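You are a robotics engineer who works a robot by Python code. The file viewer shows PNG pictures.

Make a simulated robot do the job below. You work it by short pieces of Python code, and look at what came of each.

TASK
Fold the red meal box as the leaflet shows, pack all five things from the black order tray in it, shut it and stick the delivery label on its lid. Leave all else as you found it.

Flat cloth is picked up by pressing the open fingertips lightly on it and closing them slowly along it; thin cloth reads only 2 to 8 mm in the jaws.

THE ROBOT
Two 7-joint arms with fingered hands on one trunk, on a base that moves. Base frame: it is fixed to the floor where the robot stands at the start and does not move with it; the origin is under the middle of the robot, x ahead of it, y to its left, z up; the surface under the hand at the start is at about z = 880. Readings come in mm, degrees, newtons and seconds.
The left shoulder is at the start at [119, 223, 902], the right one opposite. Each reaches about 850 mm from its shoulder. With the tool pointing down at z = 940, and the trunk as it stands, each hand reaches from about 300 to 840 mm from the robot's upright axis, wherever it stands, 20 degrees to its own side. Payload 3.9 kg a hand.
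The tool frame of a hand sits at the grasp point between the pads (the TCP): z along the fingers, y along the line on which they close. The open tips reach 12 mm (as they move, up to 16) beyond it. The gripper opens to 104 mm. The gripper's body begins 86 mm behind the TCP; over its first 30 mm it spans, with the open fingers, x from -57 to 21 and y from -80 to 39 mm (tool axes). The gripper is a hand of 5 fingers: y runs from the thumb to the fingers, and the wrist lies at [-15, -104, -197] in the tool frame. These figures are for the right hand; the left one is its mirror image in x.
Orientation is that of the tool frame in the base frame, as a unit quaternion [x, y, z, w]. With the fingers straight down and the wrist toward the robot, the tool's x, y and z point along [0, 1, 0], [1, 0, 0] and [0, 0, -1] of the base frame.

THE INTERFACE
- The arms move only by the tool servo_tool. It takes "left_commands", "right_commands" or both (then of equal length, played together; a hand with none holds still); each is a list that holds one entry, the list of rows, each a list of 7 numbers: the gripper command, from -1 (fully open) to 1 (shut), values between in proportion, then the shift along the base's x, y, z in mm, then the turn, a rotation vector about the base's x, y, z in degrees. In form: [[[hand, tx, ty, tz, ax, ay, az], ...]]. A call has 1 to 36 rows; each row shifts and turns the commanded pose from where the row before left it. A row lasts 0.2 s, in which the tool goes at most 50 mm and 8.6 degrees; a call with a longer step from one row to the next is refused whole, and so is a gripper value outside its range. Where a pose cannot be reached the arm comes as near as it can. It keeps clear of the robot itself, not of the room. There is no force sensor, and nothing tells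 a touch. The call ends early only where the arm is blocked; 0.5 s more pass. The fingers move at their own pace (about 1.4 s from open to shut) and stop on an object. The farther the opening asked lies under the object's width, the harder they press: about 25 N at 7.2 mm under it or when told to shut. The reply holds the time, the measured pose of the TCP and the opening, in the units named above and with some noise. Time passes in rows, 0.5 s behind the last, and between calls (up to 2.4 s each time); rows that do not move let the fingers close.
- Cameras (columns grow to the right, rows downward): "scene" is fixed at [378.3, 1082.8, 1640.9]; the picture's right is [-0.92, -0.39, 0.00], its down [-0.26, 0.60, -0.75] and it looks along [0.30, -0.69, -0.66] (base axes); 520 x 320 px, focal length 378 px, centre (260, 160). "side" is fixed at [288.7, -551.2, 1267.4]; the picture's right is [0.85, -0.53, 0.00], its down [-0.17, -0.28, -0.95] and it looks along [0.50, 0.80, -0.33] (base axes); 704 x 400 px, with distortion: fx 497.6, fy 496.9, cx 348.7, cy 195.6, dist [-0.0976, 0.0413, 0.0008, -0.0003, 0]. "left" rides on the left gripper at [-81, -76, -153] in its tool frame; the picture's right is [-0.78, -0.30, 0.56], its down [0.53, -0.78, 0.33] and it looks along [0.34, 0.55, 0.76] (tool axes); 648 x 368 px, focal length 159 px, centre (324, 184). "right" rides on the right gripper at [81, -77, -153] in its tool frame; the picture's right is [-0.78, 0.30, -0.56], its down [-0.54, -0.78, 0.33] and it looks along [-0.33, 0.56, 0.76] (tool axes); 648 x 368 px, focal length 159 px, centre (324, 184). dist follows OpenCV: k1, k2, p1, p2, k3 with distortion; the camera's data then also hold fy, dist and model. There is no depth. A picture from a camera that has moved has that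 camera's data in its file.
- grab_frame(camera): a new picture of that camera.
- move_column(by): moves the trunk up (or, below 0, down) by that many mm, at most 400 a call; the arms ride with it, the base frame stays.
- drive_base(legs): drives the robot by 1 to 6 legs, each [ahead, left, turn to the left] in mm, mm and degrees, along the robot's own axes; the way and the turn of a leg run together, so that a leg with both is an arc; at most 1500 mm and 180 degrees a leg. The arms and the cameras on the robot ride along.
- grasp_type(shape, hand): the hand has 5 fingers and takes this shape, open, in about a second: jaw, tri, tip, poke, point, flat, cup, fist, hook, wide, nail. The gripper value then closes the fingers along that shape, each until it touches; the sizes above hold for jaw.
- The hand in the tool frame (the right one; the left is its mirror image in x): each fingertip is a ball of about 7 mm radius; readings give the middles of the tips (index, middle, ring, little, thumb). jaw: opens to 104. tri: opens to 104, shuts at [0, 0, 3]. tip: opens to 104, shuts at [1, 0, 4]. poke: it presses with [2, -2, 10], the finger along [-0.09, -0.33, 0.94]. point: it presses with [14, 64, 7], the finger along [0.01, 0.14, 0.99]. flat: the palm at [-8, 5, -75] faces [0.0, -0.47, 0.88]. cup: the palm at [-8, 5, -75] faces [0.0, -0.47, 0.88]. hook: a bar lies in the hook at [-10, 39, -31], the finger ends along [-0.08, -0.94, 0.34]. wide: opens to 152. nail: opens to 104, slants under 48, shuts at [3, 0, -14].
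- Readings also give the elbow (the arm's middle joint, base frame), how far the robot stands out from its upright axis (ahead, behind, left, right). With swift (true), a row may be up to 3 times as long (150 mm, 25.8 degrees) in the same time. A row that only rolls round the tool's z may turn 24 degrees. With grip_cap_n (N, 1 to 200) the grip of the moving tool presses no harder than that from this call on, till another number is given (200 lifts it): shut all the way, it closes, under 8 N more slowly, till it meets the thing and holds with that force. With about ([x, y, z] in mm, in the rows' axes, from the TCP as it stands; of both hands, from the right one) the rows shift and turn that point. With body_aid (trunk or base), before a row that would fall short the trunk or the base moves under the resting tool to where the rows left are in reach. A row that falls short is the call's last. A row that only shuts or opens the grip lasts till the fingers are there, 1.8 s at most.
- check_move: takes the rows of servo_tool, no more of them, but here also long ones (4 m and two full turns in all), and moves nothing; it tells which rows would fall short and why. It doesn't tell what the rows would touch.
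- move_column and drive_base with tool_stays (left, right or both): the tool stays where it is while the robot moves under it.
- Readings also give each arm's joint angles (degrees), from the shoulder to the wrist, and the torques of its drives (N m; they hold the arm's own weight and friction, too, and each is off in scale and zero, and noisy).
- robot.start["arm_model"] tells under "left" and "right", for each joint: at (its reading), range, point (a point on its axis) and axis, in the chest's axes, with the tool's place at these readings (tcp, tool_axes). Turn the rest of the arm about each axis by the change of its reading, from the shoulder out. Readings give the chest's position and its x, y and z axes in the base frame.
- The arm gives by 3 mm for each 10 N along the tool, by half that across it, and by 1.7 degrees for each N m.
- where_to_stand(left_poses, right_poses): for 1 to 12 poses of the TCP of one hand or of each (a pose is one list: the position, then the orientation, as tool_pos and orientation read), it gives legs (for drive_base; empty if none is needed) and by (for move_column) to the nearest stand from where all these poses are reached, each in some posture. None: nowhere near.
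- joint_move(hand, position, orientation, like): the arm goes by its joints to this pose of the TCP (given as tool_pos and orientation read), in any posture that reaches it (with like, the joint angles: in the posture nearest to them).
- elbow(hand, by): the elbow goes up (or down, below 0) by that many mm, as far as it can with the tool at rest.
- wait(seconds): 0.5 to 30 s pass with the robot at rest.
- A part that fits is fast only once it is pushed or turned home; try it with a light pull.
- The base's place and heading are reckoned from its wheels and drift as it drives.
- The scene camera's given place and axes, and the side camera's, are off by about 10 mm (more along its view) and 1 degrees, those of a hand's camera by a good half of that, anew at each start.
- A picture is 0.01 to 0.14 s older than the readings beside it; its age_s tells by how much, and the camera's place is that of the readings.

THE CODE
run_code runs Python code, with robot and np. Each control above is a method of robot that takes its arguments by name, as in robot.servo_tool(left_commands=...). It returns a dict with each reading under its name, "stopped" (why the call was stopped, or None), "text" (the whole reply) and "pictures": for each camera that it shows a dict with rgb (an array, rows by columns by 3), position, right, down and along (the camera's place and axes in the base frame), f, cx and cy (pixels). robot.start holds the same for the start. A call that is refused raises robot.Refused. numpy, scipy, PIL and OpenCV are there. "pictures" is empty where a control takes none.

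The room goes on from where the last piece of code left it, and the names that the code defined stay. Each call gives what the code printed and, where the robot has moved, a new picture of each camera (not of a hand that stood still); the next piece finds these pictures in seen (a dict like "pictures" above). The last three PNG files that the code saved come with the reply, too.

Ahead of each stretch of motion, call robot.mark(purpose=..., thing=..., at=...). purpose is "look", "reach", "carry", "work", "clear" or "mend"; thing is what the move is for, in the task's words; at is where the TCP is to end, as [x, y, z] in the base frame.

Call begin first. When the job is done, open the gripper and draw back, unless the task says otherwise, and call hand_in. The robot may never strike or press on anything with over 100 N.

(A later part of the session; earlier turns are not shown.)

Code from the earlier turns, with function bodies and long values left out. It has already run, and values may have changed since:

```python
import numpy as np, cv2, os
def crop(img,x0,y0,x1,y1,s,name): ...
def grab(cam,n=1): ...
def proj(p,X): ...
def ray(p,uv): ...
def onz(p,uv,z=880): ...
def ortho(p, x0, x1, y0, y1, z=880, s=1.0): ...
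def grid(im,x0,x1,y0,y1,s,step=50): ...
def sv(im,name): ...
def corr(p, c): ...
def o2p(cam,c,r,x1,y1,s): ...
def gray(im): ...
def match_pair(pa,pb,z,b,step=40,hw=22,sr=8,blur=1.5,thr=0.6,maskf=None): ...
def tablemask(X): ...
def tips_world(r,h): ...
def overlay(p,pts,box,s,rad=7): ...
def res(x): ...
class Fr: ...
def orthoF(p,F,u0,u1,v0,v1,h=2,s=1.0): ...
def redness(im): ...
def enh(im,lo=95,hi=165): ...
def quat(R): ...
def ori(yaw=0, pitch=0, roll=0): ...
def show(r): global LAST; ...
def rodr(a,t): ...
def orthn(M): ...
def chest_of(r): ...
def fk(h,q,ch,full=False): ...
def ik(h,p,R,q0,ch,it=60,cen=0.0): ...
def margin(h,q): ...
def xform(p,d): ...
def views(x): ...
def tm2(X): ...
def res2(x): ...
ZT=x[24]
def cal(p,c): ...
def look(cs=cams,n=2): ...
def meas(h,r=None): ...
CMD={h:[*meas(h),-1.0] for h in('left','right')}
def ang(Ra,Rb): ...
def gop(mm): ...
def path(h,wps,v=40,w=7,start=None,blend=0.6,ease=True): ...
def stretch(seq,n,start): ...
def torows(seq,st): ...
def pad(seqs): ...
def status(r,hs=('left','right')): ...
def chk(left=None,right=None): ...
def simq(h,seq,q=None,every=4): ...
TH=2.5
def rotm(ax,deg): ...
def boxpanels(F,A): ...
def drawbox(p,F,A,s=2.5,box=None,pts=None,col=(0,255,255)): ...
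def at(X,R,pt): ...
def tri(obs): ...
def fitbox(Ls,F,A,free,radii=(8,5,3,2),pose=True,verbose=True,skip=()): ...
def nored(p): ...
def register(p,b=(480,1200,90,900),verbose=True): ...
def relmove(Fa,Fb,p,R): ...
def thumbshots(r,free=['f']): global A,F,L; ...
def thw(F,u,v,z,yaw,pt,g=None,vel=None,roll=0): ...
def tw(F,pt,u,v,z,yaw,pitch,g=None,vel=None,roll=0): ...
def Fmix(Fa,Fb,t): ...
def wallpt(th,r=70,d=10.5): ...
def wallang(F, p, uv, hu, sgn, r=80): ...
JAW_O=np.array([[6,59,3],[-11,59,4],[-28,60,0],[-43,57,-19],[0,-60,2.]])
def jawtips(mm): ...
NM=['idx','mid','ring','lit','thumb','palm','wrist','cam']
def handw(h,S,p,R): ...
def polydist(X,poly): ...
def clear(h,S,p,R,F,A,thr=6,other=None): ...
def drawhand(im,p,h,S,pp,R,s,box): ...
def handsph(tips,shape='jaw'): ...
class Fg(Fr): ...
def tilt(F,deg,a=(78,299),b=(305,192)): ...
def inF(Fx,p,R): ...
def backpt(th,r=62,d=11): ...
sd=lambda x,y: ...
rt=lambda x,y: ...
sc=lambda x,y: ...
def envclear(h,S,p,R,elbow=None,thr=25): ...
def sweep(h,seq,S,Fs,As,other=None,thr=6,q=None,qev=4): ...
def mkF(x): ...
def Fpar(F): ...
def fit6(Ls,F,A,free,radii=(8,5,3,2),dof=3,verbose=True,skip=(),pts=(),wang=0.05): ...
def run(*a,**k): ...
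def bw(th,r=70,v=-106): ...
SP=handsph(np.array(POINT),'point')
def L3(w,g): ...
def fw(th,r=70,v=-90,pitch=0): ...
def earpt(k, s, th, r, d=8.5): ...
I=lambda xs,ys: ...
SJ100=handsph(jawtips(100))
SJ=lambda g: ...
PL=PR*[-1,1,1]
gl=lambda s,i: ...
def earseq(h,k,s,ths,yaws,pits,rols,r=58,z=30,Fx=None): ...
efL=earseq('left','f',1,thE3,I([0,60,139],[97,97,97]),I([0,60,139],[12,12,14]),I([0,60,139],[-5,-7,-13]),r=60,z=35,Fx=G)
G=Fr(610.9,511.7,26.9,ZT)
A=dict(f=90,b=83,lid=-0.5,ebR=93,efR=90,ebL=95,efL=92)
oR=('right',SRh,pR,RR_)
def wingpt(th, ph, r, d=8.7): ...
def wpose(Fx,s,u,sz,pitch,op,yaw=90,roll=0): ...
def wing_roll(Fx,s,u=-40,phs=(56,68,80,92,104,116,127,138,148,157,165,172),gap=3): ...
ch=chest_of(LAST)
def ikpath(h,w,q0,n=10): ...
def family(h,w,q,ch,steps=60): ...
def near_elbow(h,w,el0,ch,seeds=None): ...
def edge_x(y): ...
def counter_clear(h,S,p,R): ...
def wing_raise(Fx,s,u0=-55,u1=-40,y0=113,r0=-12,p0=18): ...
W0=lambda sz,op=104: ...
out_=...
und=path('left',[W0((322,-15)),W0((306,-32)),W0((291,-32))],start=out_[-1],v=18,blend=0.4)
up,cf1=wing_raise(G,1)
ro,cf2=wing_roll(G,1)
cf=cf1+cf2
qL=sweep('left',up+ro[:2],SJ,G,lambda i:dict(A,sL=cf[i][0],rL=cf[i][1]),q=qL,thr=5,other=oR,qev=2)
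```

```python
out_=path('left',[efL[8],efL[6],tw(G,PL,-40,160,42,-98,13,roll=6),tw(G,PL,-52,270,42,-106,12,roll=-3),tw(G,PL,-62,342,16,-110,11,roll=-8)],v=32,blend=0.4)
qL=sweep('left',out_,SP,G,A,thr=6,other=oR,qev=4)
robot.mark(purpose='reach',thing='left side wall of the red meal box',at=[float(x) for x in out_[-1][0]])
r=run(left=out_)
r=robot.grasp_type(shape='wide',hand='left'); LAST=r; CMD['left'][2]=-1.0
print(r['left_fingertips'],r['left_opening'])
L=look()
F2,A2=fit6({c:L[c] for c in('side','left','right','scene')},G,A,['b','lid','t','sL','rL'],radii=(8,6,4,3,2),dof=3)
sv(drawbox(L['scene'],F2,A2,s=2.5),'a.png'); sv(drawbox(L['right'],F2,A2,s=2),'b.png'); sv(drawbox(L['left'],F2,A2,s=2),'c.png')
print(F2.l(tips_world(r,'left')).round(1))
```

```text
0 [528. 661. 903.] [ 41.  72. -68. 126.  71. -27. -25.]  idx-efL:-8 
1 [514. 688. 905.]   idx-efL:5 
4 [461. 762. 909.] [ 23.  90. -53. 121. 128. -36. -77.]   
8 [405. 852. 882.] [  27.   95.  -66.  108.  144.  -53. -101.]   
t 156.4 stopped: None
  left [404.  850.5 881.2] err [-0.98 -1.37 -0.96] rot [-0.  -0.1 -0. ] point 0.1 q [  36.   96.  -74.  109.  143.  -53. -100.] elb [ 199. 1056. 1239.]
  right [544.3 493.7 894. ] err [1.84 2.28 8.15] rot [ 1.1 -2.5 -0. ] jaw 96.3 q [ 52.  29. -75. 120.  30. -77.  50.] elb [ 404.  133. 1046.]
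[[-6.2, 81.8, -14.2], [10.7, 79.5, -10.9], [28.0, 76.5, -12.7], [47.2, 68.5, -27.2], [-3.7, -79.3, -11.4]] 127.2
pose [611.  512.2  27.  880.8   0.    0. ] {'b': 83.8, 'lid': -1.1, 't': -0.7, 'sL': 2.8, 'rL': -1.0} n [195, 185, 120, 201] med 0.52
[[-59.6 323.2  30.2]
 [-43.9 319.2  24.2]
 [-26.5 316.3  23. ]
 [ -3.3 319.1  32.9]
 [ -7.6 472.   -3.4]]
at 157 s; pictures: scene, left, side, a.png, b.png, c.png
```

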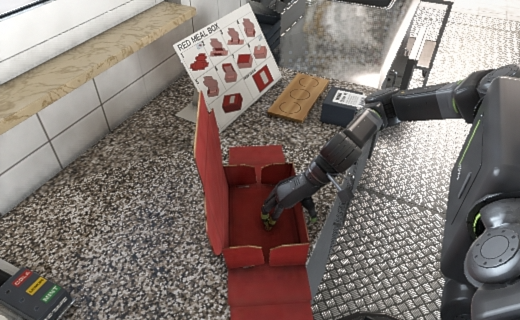

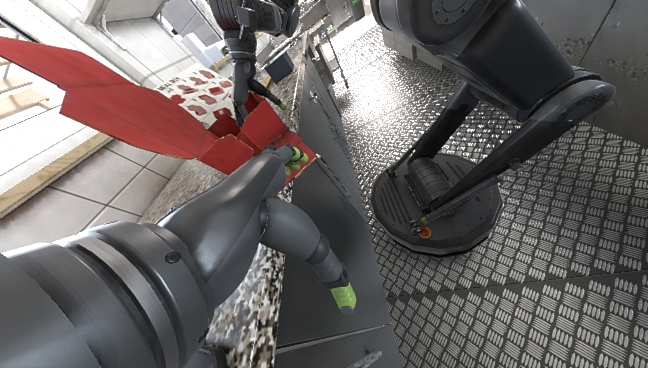

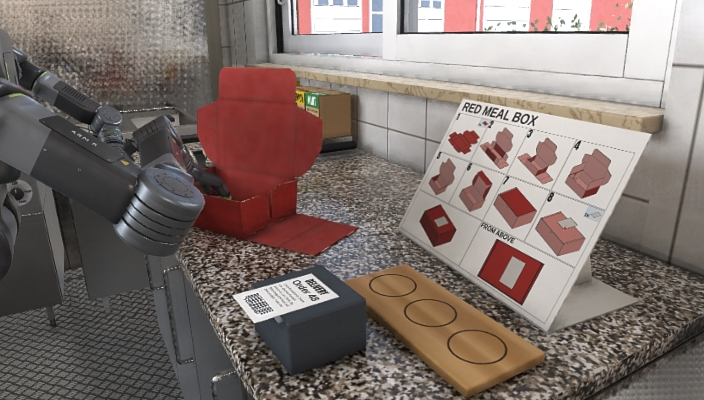

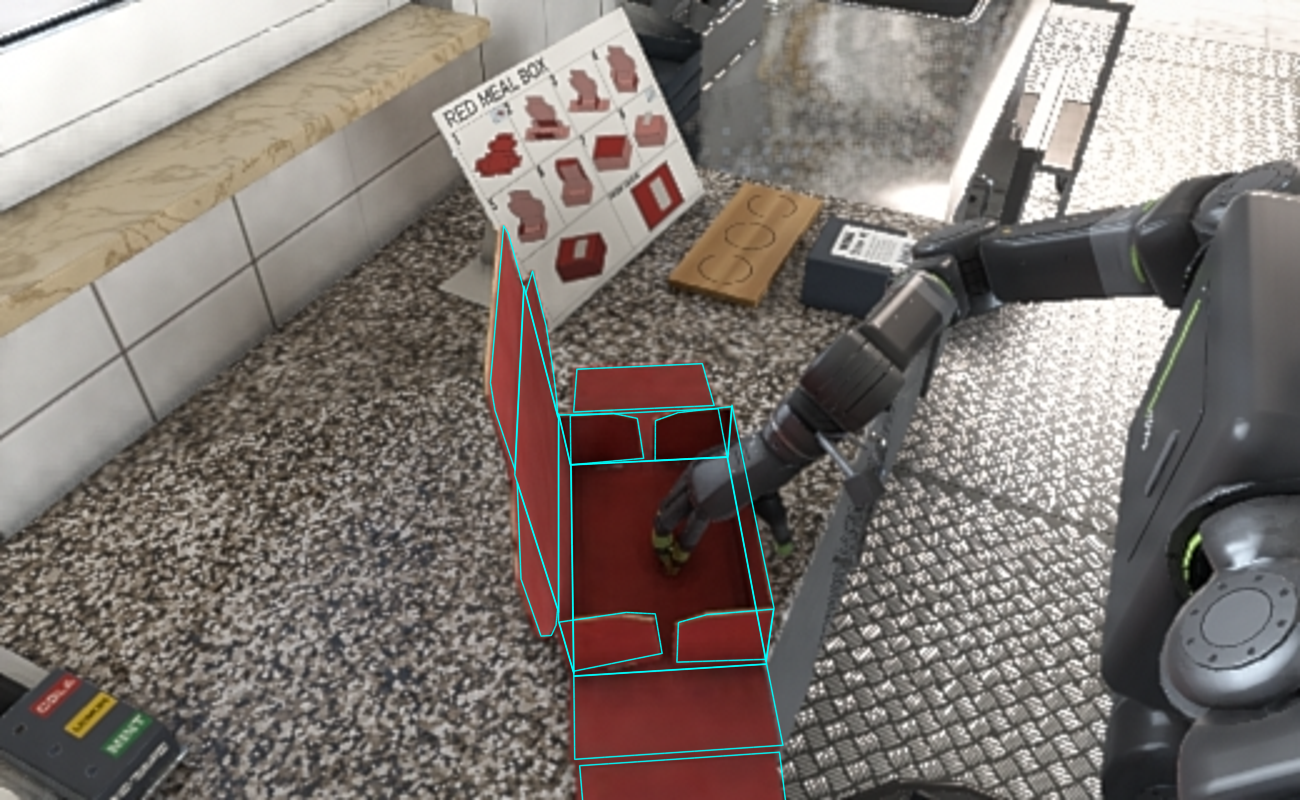

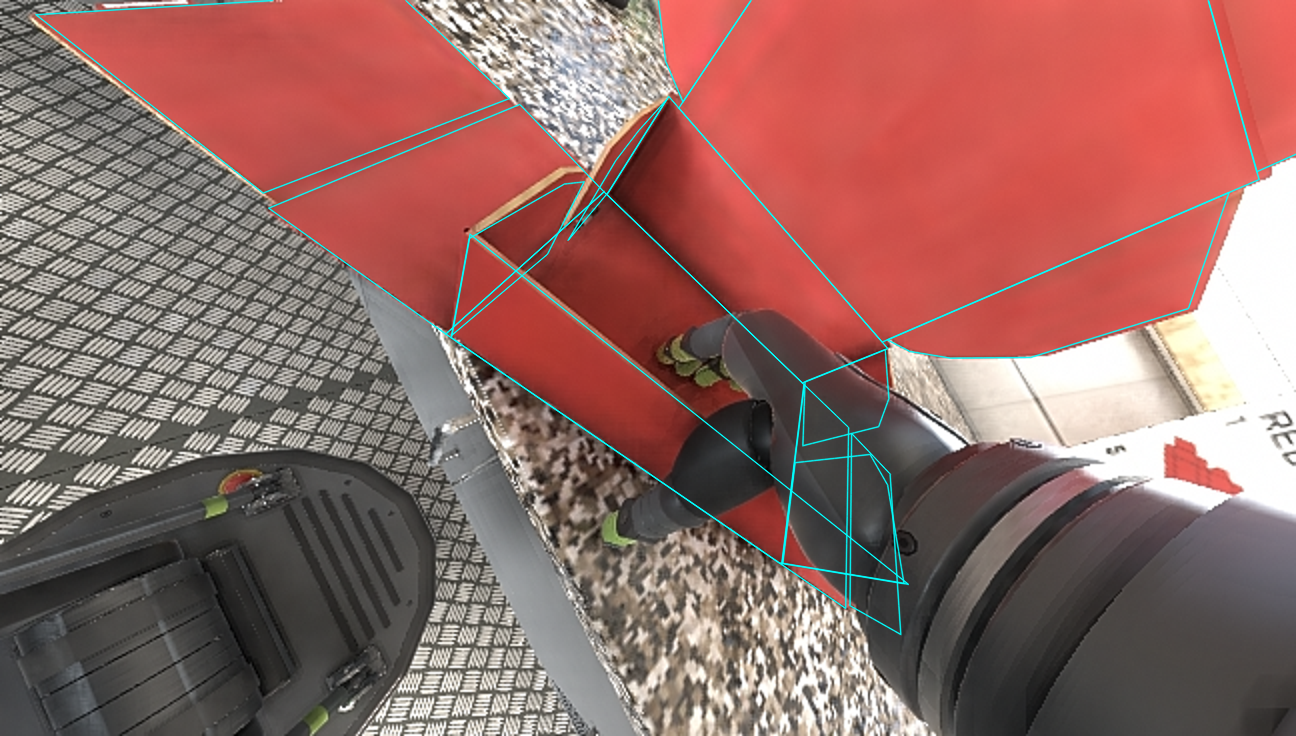

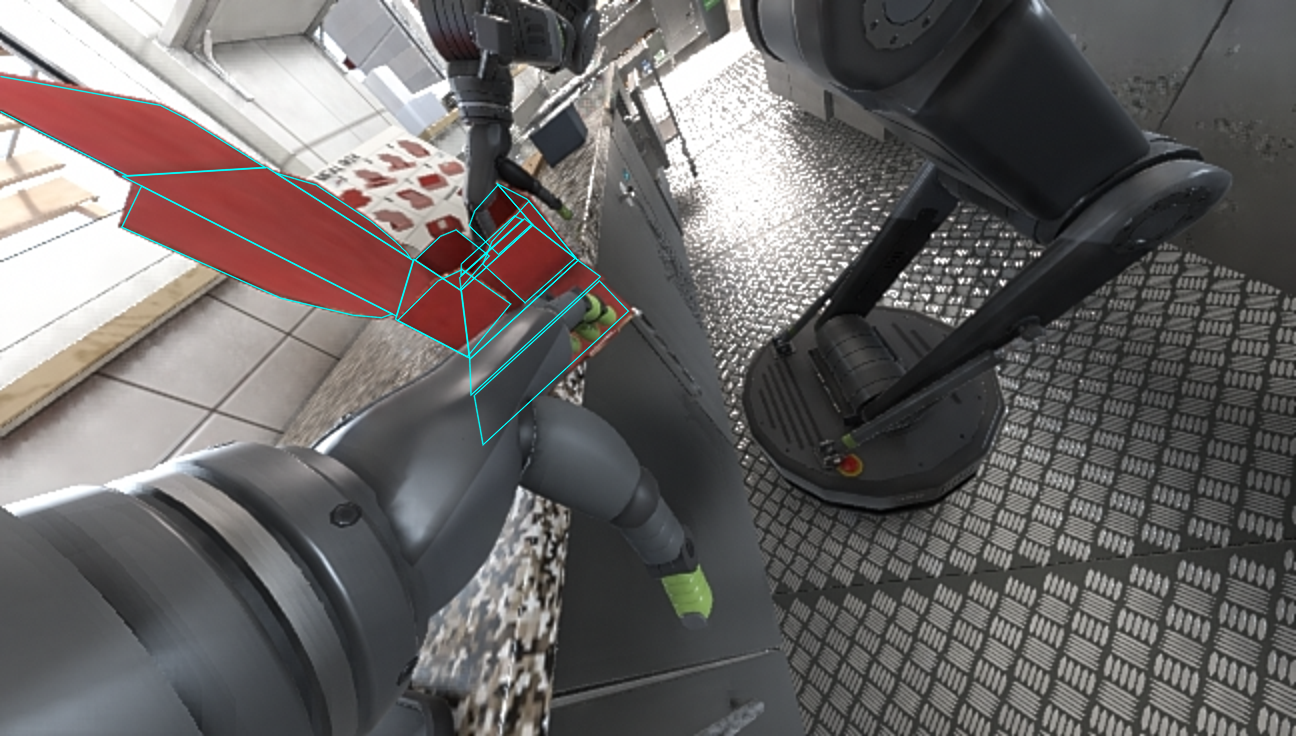

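```python
r=robot.grab_frame(camera='left'); print(r.get('left_fingertips'),r.get('left_opening'))
WIDE=np.array(r['left_fingertips'])*[-1,1,1]
G=Fr(611.0,512.0,26.95,ZT); A=dict(f=90,b=83.5,lid=-0.5,ebR=93,efR=90,ebL=95,efL=89,sL=2.8)
def widetips(op):
    if op<=104: return jawtips(op)
    t=(op-104)/48; T=JAW_O*(1-t)+WIDE*t; T[:,2]+=3.0*4*t*(1-t); return T
gw=lambda op:1-op/76
SW=lambda g:handsph(widetips((1-g)*76))
def wpose(Fx,s,u,sz,pitch,op,yaw=90,roll=0):
    tip=widetips(op)[:2].mean(0)*[-s,1,1]
    return L3(tw(Fx,tip,u,s*sz[0],sz[1],-s*yaw,pitch,roll=roll),gw(op))
def pclear(h,S,w,Fx,Ax,n):
    X=handw(h,S,w[0],w[1]); m=S[:,4]<4; return (polydist(X[m],boxpanels(Fx,Ax)[n])-S[m,3]-1.1).min()
def touch(Fx,s,u,th,ph,r,pitch,op,yaw,roll):
    h='left' if s>0 else 'right'; n='L' if s>0 else 'R'; S=handsph(widetips(op))
    for d in np.arange(60,4,-0.5):
        w=wpose(Fx,s,u,wingpt(th,ph,r,d),pitch,op,yaw,roll)
        if pclear(h,S,w,Fx,{'s'+n:th,'r'+n:ph},'i'+n)<0.1: break
    return w,d
def wing_raise(Fx,s,u0=-62,u1=-40,y0=108,r0=-5):
    out=[];cf=[]
    for th,ph,r,op,p in((3,0,68,152,11),(10,0,68,152,11),(19,2,67,152,12),(28,4,65,152,13),(38,8,61,152,14),(48,12,56,150,15),(58,17,52,142,16),(68,21,51,132,17),(77,26,51,122,18),(85,32,52,112,19),(90,43,53,102,20)):
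        t=th/90; w,d=touch(Fx,s,u0+(u1-u0)*t,th,ph,r,p,op,y0+(90-y0)*t,s*r0*(1-t)); out.append(w); cf.append((th,ph))
    return out,cf
def wing_roll(Fx,s,u=-40,phs=(56,68,80,92,104,116,127,138,148,157,165,172),gap=3):
    out=[];cf=[]
    for ph in phs:
        r=np.interp(ph,[42,90,180],[53,57,57]); sz=wingpt(90,ph,r); p=np.interp(ph,[60,95,150,180],[20,20,7,0])
        op=(133+TH/2+9+gap-sz[0])/np.cos(np.radians(p))-15
        op=max(op,np.interp(ph,[42,80,92],[102,76,0]))
        out.append(wpose(Fx,s,u,sz,p,op)); cf.append((90,ph))
    return out,cf
up,cf1=wing_raise(G,1); ro,cf2=wing_roll(G,1); cf=cf1+cf2
tipof=lambda w,s=1:G.l(w[0]+w[1]@(widetips((1-w[2])*76)[:2].mean(0)*[-s,1,1])).round(0).tolist()
print([tipof(w) for w in up]); print([counter_clear('left',SW(w[2]),*w[:2]) for w in up[:4]])
```

```text
None None
Traceback (most recent call last):
  File "code98", line 2, in <module>
    WIDE=np.array(r['left_fingertips'])*[-1,1,1]
                  ~^^^^^^^^^^^^^^^^^^^
KeyError: 'left_fingertips'
at 157 s; pictures: none, as the robot has not moved
```

```python
WIDE=np.array([[6,85,-17.5],[-11,85,-14.5],[-28,83,-18],[-48,74,-31],[4,-82,-14.5]])
G=Fr(611.0,512.0,26.95,ZT); A=dict(f=90,b=83.5,lid=-0.5,ebR=93,efR=90,ebL=95,efL=89,sL=2.8)
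def widetips(op):
    if op<=104: return jawtips(op)
    t=(op-104)/48; T=JAW_O*(1-t)+WIDE*t; T[:,2]+=3.0*4*t*(1-t); return T
gw=lambda op:1-op/76
SW=lambda g:handsph(widetips((1-g)*76))
def wpose(Fx,s,u,sz,pitch,op,yaw=90,roll=0):
    tip=widetips(op)[:2].mean(0)*[-s,1,1]
    return L3(tw(Fx,tip,u,s*sz[0],sz[1],-s*yaw,pitch,roll=roll),gw(op))
def pclear(h,S,w,Fx,Ax,n):
    X=handw(h,S,w[0],w[1]); m=S[:,4]<4; return (polydist(X[m],boxpanels(Fx,Ax)[n])-S[m,3]-1.1).min()
def touch(Fx,s,u,th,ph,r,pitch,op,yaw,roll):
    h='left' if s>0 else 'right'; n='L' if s>0 else 'R'; S=handsph(widetips(op))
    for d in np.arange(60,4,-0.5):
        w=wpose(Fx,s,u,wingpt(th,ph,r,d),pitch,op,yaw,roll)
        if pclear(h,S,w,Fx,{'s'+n:th,'r'+n:ph},'i'+n)<0.1: break
    return w,d
def wing_raise(Fx,s,u0=-62,u1=-40,y0=108,r0=-5):
    out=[];cf=[]
    for th,ph,r,op,p in((3,0,68,152,11),(10,0,68,152,11),(19,2,67,152,12),(28,4,65,152,13),(38,8,61,152,14),(48,12,56,150,15),(58,17,52,142,16),(68,21,51,132,17),(77,26,51,122,18),(85,32,52,112,19),(90,43,53,102,20)):
        t=th/90; w,d=touch(Fx,s,u0+(u1-u0)*t,th,ph,r,p,op,y0+(90-y0)*t,s*r0*(1-t)); out.append(w); cf.append((th,ph))
    return out,cf
def wing_roll(Fx,s,u=-40,phs=(56,68,80,92,104,116,127,138,148,157,165,172),gap=3):
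    out=[];cf=[]
    for ph in phs:
        r=np.interp(ph,[42,90,180],[53,57,57]); sz=wingpt(90,ph,r); p=np.interp(ph,[60,95,150,180],[20,20,7,0])
        op=(133+TH/2+9+gap-sz[0])/np.cos(np.radians(p))-15
        op=max(op,np.interp(ph,[42,80,92],[102,76,0]))
        out.append(wpose(Fx,s,u,sz,p,op)); cf.append((90,ph))
    return out,cf
up,cf1=wing_raise(G,1); ro,cf2=wing_roll(G,1); cf=cf1+cf2
tipof=lambda w,s=1:G.l(w[0]+w[1]@(widetips((1-w[2])*76)[:2].mean(0)*[-s,1,1])).round(0).tolist()
print([tipof(w) for w in up]); print([counter_clear('left',SW(w[2]),*w[:2]) for w in up[:4]])
```

```text
[[-61.0, 290.0, -33.0], [-60.0, 292.0, -7.0], [-57.0, 288.0, 27.0], [-55.0, 278.0, 56.0], [-53.0, 257.0, 86.0], [-50.0, 232.0, 107.0], [-48.0, 202.0, 123.0], [-45.0, 175.0, 133.0], [-43.0, 149.0, 138.0], [-41.0, 123.0, 138.0], [-40.0, 101.0, 133.0]]
['lit-counter:9', 'lit-counter:9', 'lit-counter:31', 'ring-counter:54']
at 157 s; pictures: none, as the robot has not moved
```

```python
def wing_raise(Fx,s,u0=-63,u1=-40,y0=106,r0=-4):
    out=[];cf=[]
    for th,ph,r,op,p in((3,0,71,152,12),(10,0,69,152,12),(19,2,66,152,13),(28,4,62,152,14),(38,8,58,152,15),(48,12,54,150,16),(58,17,52,142,17),(68,21,51,132,18),(77,26,51,122,19),(85,32,52,112,19.5),(90,43,53,102,20)):
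        t=min(1,th/70); w,d=touch(Fx,s,u0+(u1-u0)*th/90,th,ph,r,p,op,y0+(90-y0)*t,s*r0*(1-t)); out.append(w); cf.append((th,ph))
    return out,cf
up,cf1=wing_raise(G,1); cf=cf1+cf2
print([tipof(w) for w in up]); print([counter_clear('left',SW(w[2]),*w[:2]) for w in up[:4]])
W0=lambda sz,u=-62:wpose(G,1,u,sz,12,152,yaw=106,roll=-4)
und=[W0((324,14),-56),W0((323,-6),-60),W0((314,-22)),W0((301,-29)),up[0]]
print([(clear('left',SW(-1),*w[:2],G,A,6).split('thumb-table')[0],counter_clear('left',SW(-1),*w[:2])) for w in und])
qL=sweep('left',und+up[1:],SW,G,lambda i:dict(A,sL=3 if i<4 else cf1[i-4][0],rL=0 if i<4 else cf1[i-4][1]),thr=-200,other=oR,qev=2)
chk(left=und+up[1:])
```

```text
[[-62.0, 293.0, -27.0], [-60.0, 292.0, -4.0], [-58.0, 287.0, 27.0], [-56.0, 275.0, 55.0], [-53.0, 255.0, 84.0], [-51.0, 230.0, 106.0], [-48.0, 201.0, 123.0], [-46.0, 174.0, 133.0], [-43.0, 149.0, 138.0], [-41.0, 123.0, 138.0], [-40.0, 101.0, 133.0]]
['lit-counter:12', 'lit-counter:12', 'lit-counter:32', 'ring-counter:53']
[('', 'lit-counter:29'), ('', 'lit-counter:24'), ('', 'lit-counter:22'), ('', 'lit-counter:15'), ('mid-iL:-1 ring-iL:4 ', 'lit-counter:12')]
0 [394. 853. 862.] [  36.   97.  -82.  110.  150.  -45. -111.]   
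2 [394. 841. 826.] [  31.   92.  -80.  108.  150.  -41. -114.]   
4 [402. 822. 820.] [  21.   90.  -70.  109.  147.  -38. -110.]   
6 [404. 817. 873.] [  31.   98.  -76.  117.  150.  -36. -107.]   
8 [418. 787. 927.] [ 48. 102. -84. 126. 144. -33. -92.]   
10 [444. 735. 971.] [ 51.  99. -78. 135. 128. -25. -65.]   
12 [474. 681. 995.] [ 43.  90. -62. 138.  99. -24. -28.]   
14 [502. 633. 997.] [ 42.  76. -56. 136.  79. -32.  -7.]   
15 rows: every row is in reach
left fingertips at the last pose, as now bent (base frame): [[530.0, 565.0, 1039.0], [545.0, 572.0, 1038.0], [559.0, 581.0, 1041.0], [569.0, 601.0, 1055.0], [462.0, 704.0, 980.0]]
at 157 s; pictures: scene, side
```

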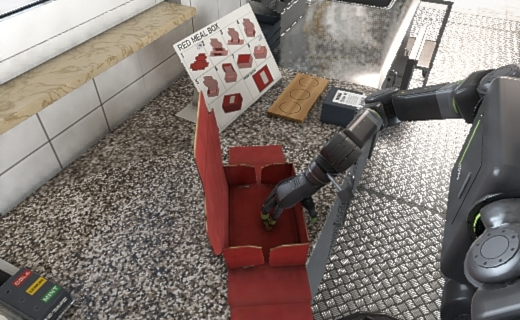

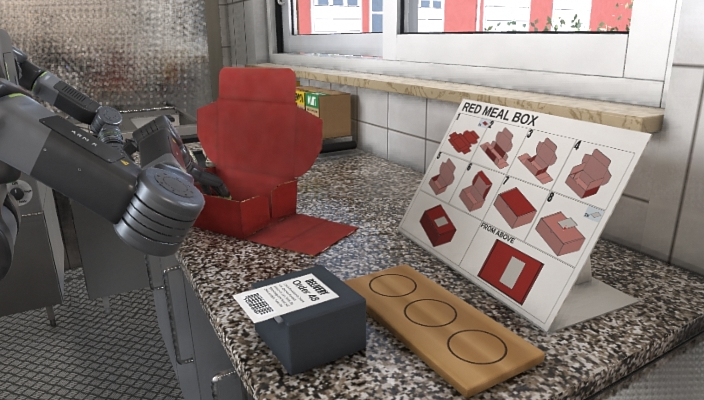

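```python
robot.mark(purpose='work',thing='left side wall of the red meal box',at=[float(x) for x in up[8][0]])
r=run(left=und+up[1:9])
print(np.round(r['left_fingertips'],0).tolist())
L=look()
F2,A2=fit6({c:L[c] for c in('side','left','right','scene')},G,dict(A,sL=77,rL=26),['sL','rL'],radii=(10,8,6,4,3,2),dof=3)
sv(drawbox(L['scene'],F2,A2,s=2.5),'a.png'); sv(drawbox(L['right'],F2,A2,s=2),'b.png'); sv(drawbox(L['left'],F2,A2,s=2),'c.png')
print(F2.l(tips_world(r,'left')).round(1))
```

```text
t 160.6 stopped: None
  left [475.4 680.5 996.4] err [ 1.87 -0.78  0.99] rot [-0.1  0.  -0.1] wide 131.9 q [ 23.  90. -42. 139.  97. -24. -26.] elb [ 219. 1055. 1218.]
  right [543.9 494.1 895.6] err [1.44 2.68 9.75] rot [ 0.9 -2.6 -0. ] jaw 96.2 q [ 52.  29. -75. 120.  30. -77.  50.] elb [ 404.  133. 1046.]
[[-6.0, 60.0, -3.0], [10.0, 69.0, -6.0], [27.0, 72.0, -7.0], [44.0, 69.0, -28.0], [-2.0, -44.0, 4.0]]
pose [610.8 513.6  26.7 880.8   0.    0. ] {'sL': 83.2, 'rL': 12.4} n [190, 164, 98, 187] med 0.52
[[-51.5 154.1 138.1]
 [-35.2 146.9 143.8]
 [-18.8 143.9 146. ]
 [ -1.3 153.7 164.9]
 [-47.5 250.   97.3]]
at 161 s; pictures: scene, left, side, a.png, b.png, c.png
```

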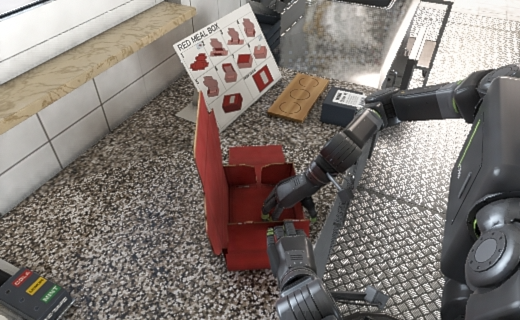

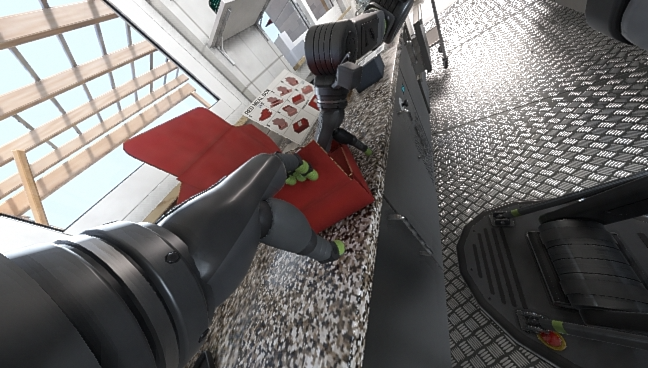

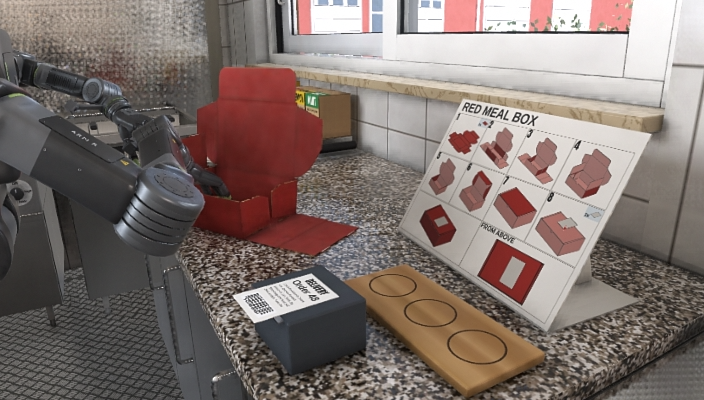

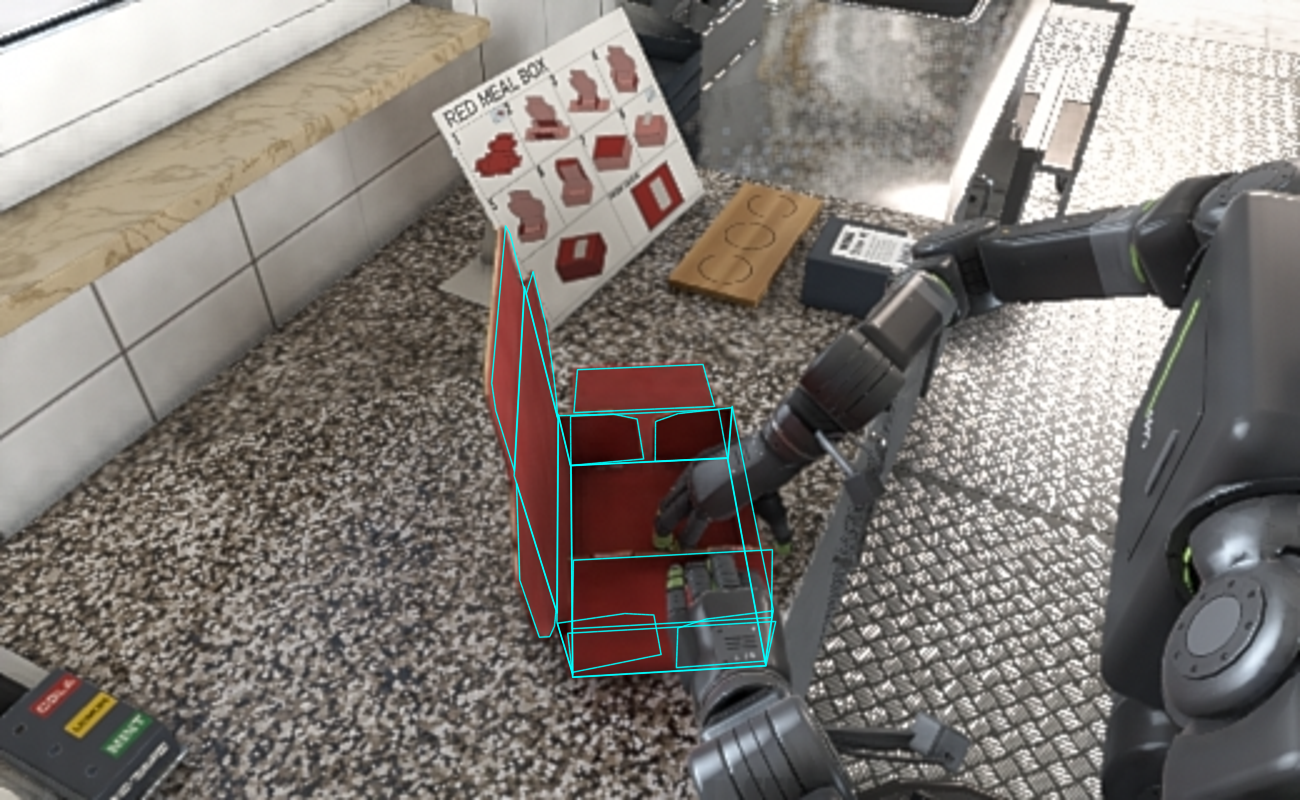

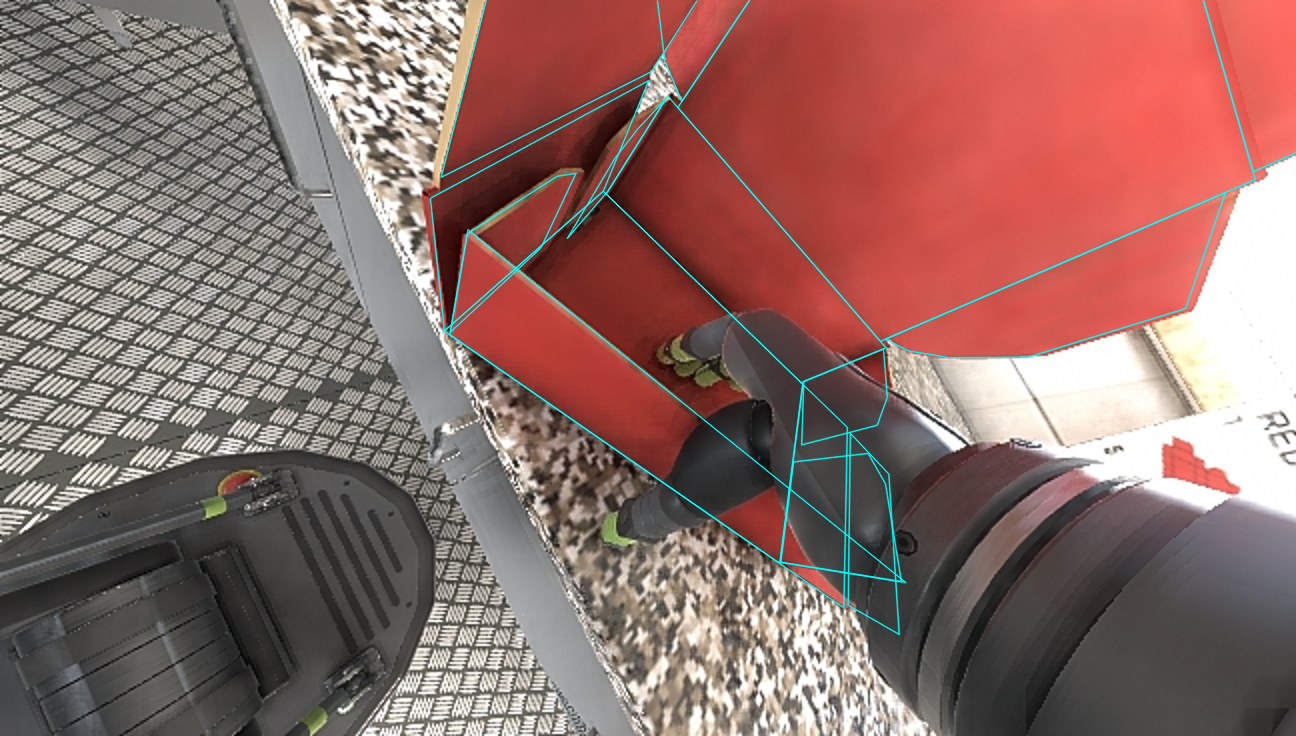

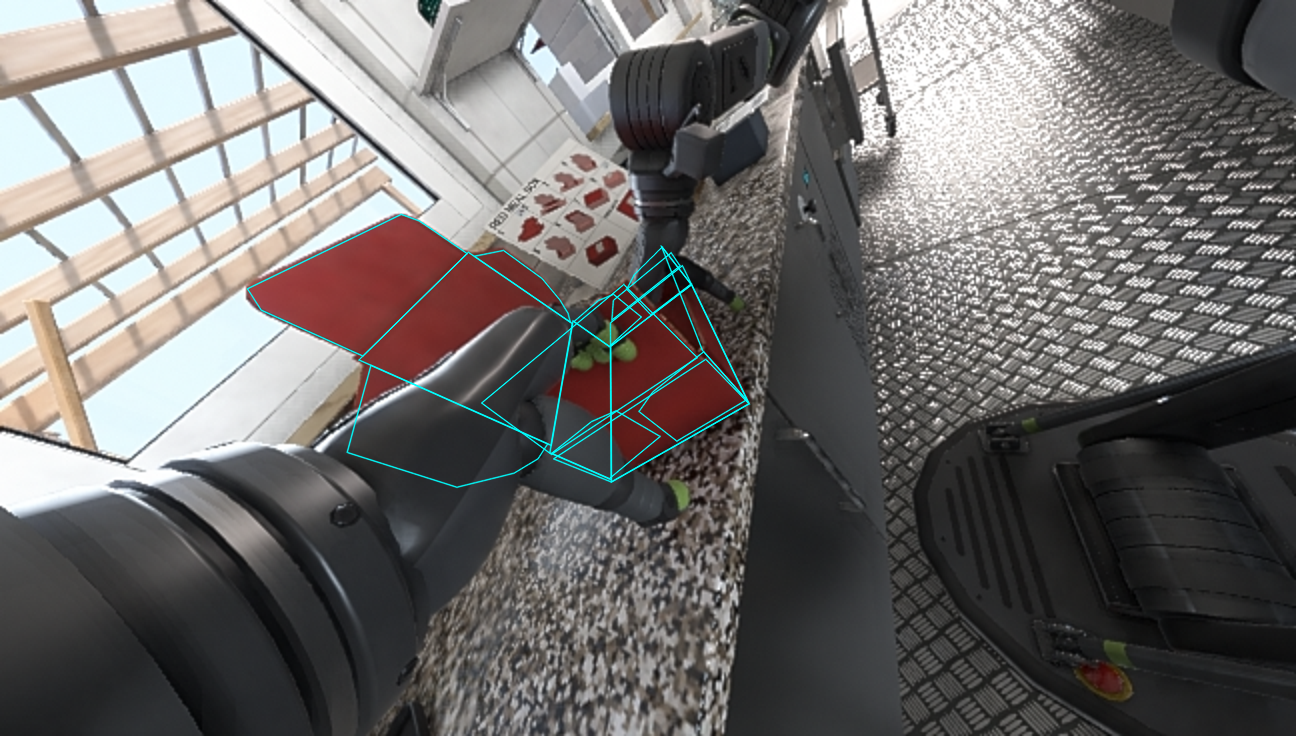

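```python
G=Fr(610.9,512.8,26.8,ZT)
up,cf1=wing_raise(G,1); ro,cf2=wing_roll(G,1)
seq=up[9:]+ro[:1]; print([round((1-w[2])*76) for w in seq])
r=run(left=seq)
print(np.round(r['left_fingertips'],0).tolist())
L=look()
F2,A2=fit6({c:L[c] for c in('side','left','right','scene')},G,dict(A,sL=90,rL=56),['sL','rL'],radii=(10,8,6,4,3,2),dof=3)
sv(drawbox(L['scene'],F2,A2,s=2.5),'a.png'); sv(drawbox(L['right'],F2,A2,s=2),'b.png'); sv(drawbox(L['left'],F2,A2,s=2),'c.png')
print(F2.l(tips_world(r,'left')).round(1))
```

```text
[112, 102, 92]
t 161.9 stopped: None
  left [508.  618.7 991.9] err [-1.23 -1.11  0.86] rot [-0.2 -0.1  0.4] wide 94.4 q [ 34.  70. -47. 136.  74. -37.  -5.] elb [ 282. 1026. 1131.]
  right [543.8 493.9 895.5] err [1.34 2.48 9.65] rot [ 0.9 -2.6 -0. ] jaw 102.1 q [ 52.  29. -75. 120.  30. -77.  50.] elb [ 405.  136. 1045.]
[[-6.0, 54.0, 4.0], [10.0, 52.0, 3.0], [28.0, 54.0, -0.0], [43.0, 54.0, -16.0], [0.0, -56.0, 3.0]]
pose [610.5 513.1  26.8 880.8   0.    0. ] {'sL': 89.8, 'rL': 55.9} n [187, 167, 128, 165] med 0.51
[[-49.5  88.2 125.7]
 [-33.5  90.6 126.2]
 [-15.3  89.9 130.2]
 [ -0.9  96.1 145.1]
 [-44.1 191.4  88.7]]
at 162 s; pictures: scene, right, left, side, a.png, b.png, c.png
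```

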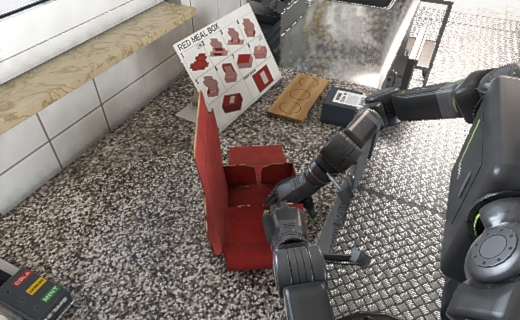

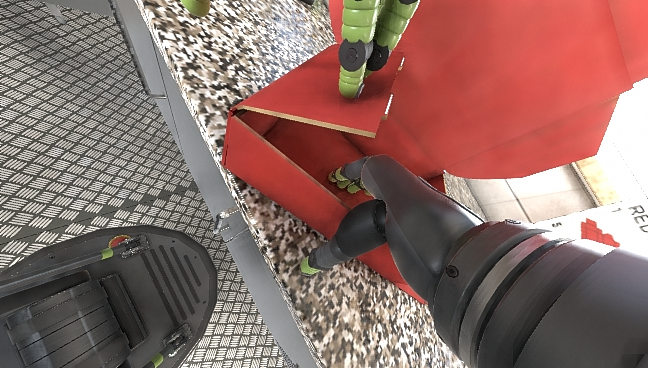

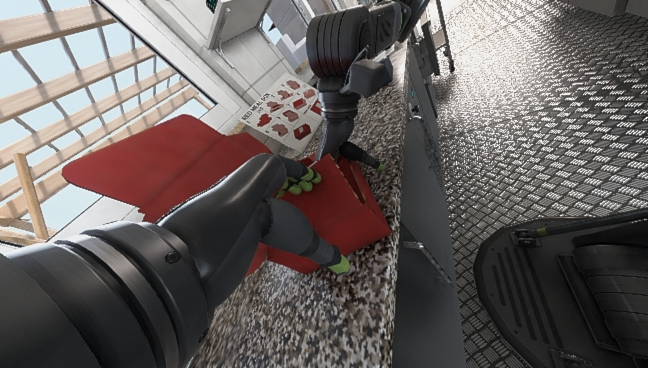

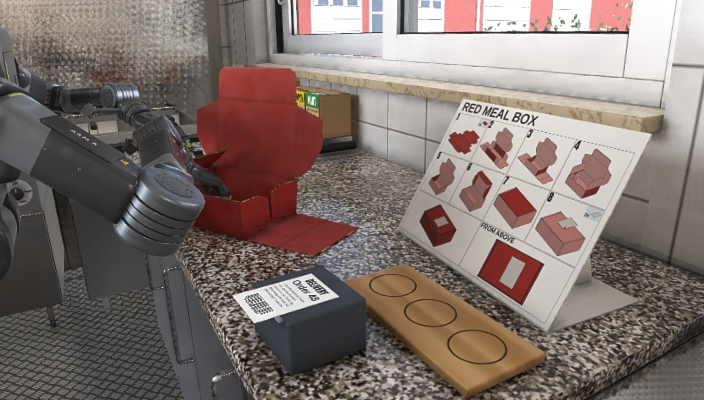

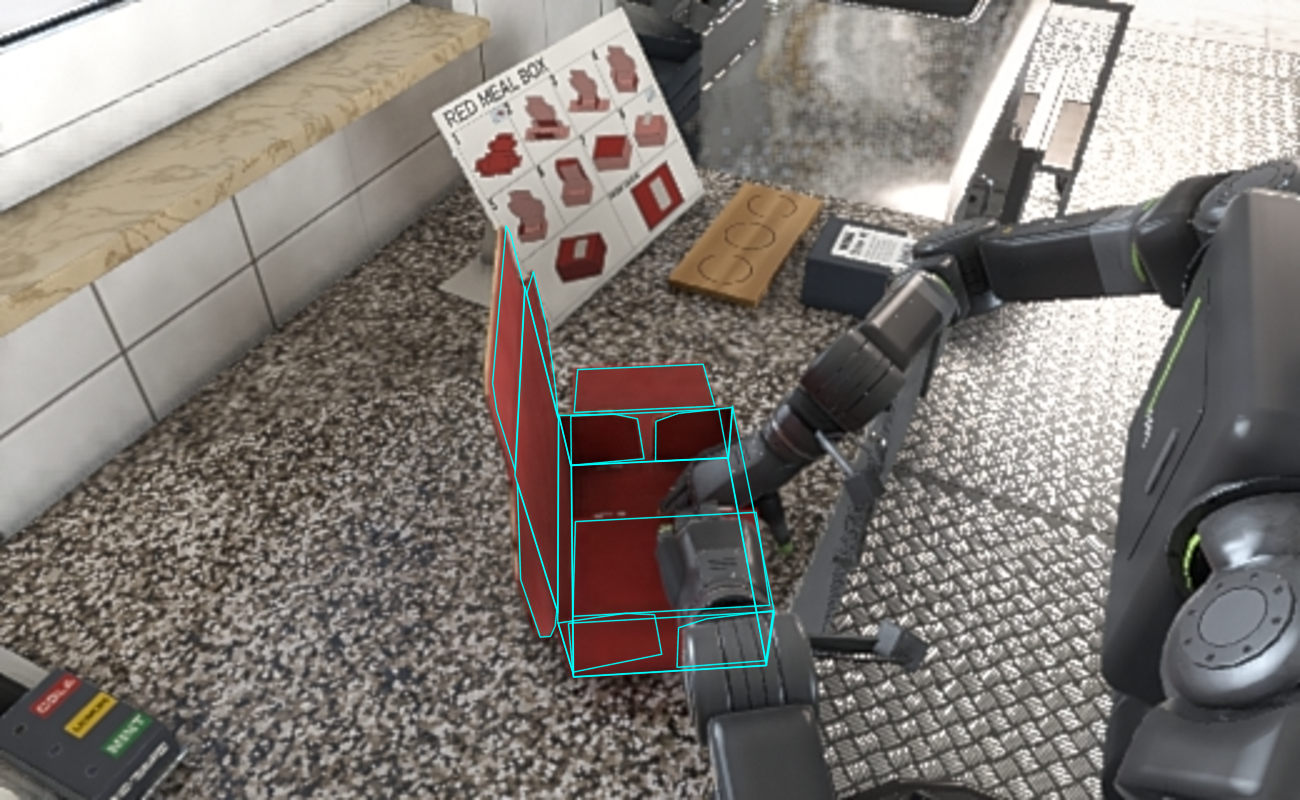

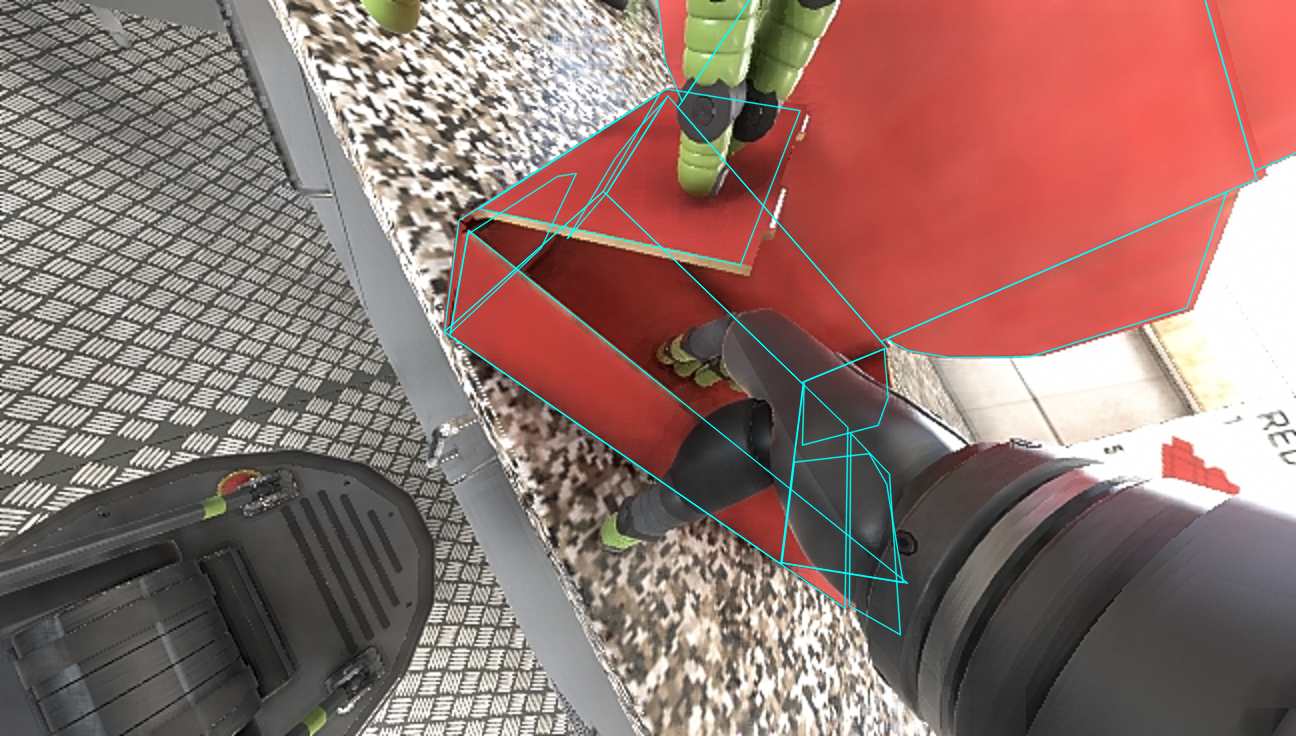

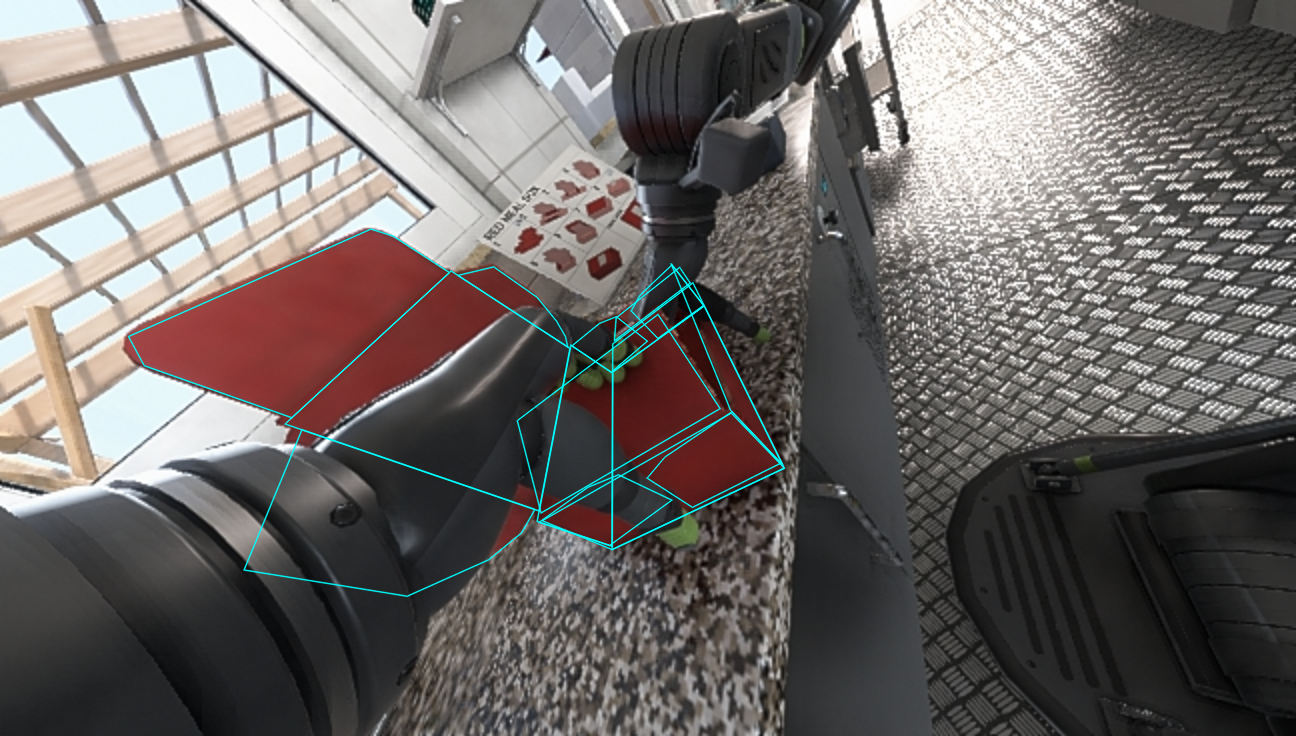

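```python
def wing_roll(Fx,s,u=-40,phs=(56,68,80,92,104,116,127,138,148,157,165,172),gap=3):
    out=[];cf=[];last=999
    for ph in phs:
        r=np.interp(ph,[42,90,180],[53,57,57]); sz=wingpt(90,ph,r); p=np.interp(ph,[60,95,150,180],[20,20,7,0])
        op=(133+TH/2+9+gap-sz[0])/np.cos(np.radians(p))-15
        op=max(op,np.interp(ph,[42,80,92],[102,76,0]))
        if last-op<3.5: op=last
        last=op; out.append(wpose(Fx,s,u,sz,p,op)); cf.append((90,ph))
    return out,cf
G=Fr(610.7,513.0,26.8,ZT)
ro,cf2=wing_roll(G,1); print([round((1-w[2])*76) for w in ro])
robot.mark(purpose='work',thing='left inner wall of the red meal box',at=[float(x) for x in ro[-1][0]])
r=run(left=ro[1:8])
print(np.round(r['left_fingertips'],0).tolist())
L=look()
F2,A2=fit6({c:L[c] for c in('side','left','right','scene')},G,dict(A,sL=90,rL=138),['sL','b'],radii=(6,4,3,2),dof=3)
sv(drawbox(L['scene'],F2,A2,s=2.5),'a.png'); sv(drawbox(L['right'],F2,A2,s=2),'b.png'); sv(drawbox(L['left'],F2,A2,s=2),'c.png')
print(F2.l(tips_world(r,'left')).round(1))
```

```text
[92, 84, 76, 65, 65, 61, 56, 49, 42, 35, 27, 21]
t 163.8 stopped: None
  left [520.  596.6 930.3] err [-1.06  0.41  3.3 ] rot [-0.2  0.1  0.2] wide 41.6 q [ 36.  56. -54. 129.  61. -51.   0.] elb [ 324.  982. 1076.]
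  right [544.  495.3 892.9] err [1.54 3.88 7.05] rot [ 1.  -2.2  0.1] jaw 93.7 q [ 52.  28. -75. 120.  30. -77.  49.] elb [ 405.  134. 1046.]
[[-6.0, 26.0, 3.0], [11.0, 28.0, 2.0], [26.0, 25.0, -0.0], [42.0, 27.0, -12.0], [-2.0, -26.0, 2.0]]
pose [611.3 511.9  26.8 880.8   0.    0. ] {'sL': 88.2, 'b': 86.9} n [199, 125, 95, 199] med 0.5
[[-49.4  90.1  51.1]
 [-32.6  89.4  52. ]
 [-16.7  92.3  54.2]
 [ -0.8  92.1  65.8]
 [-45.3 141.5  43. ]]
at 164 s; pictures: scene, right, left, side, a.png, b.png, c.png
```

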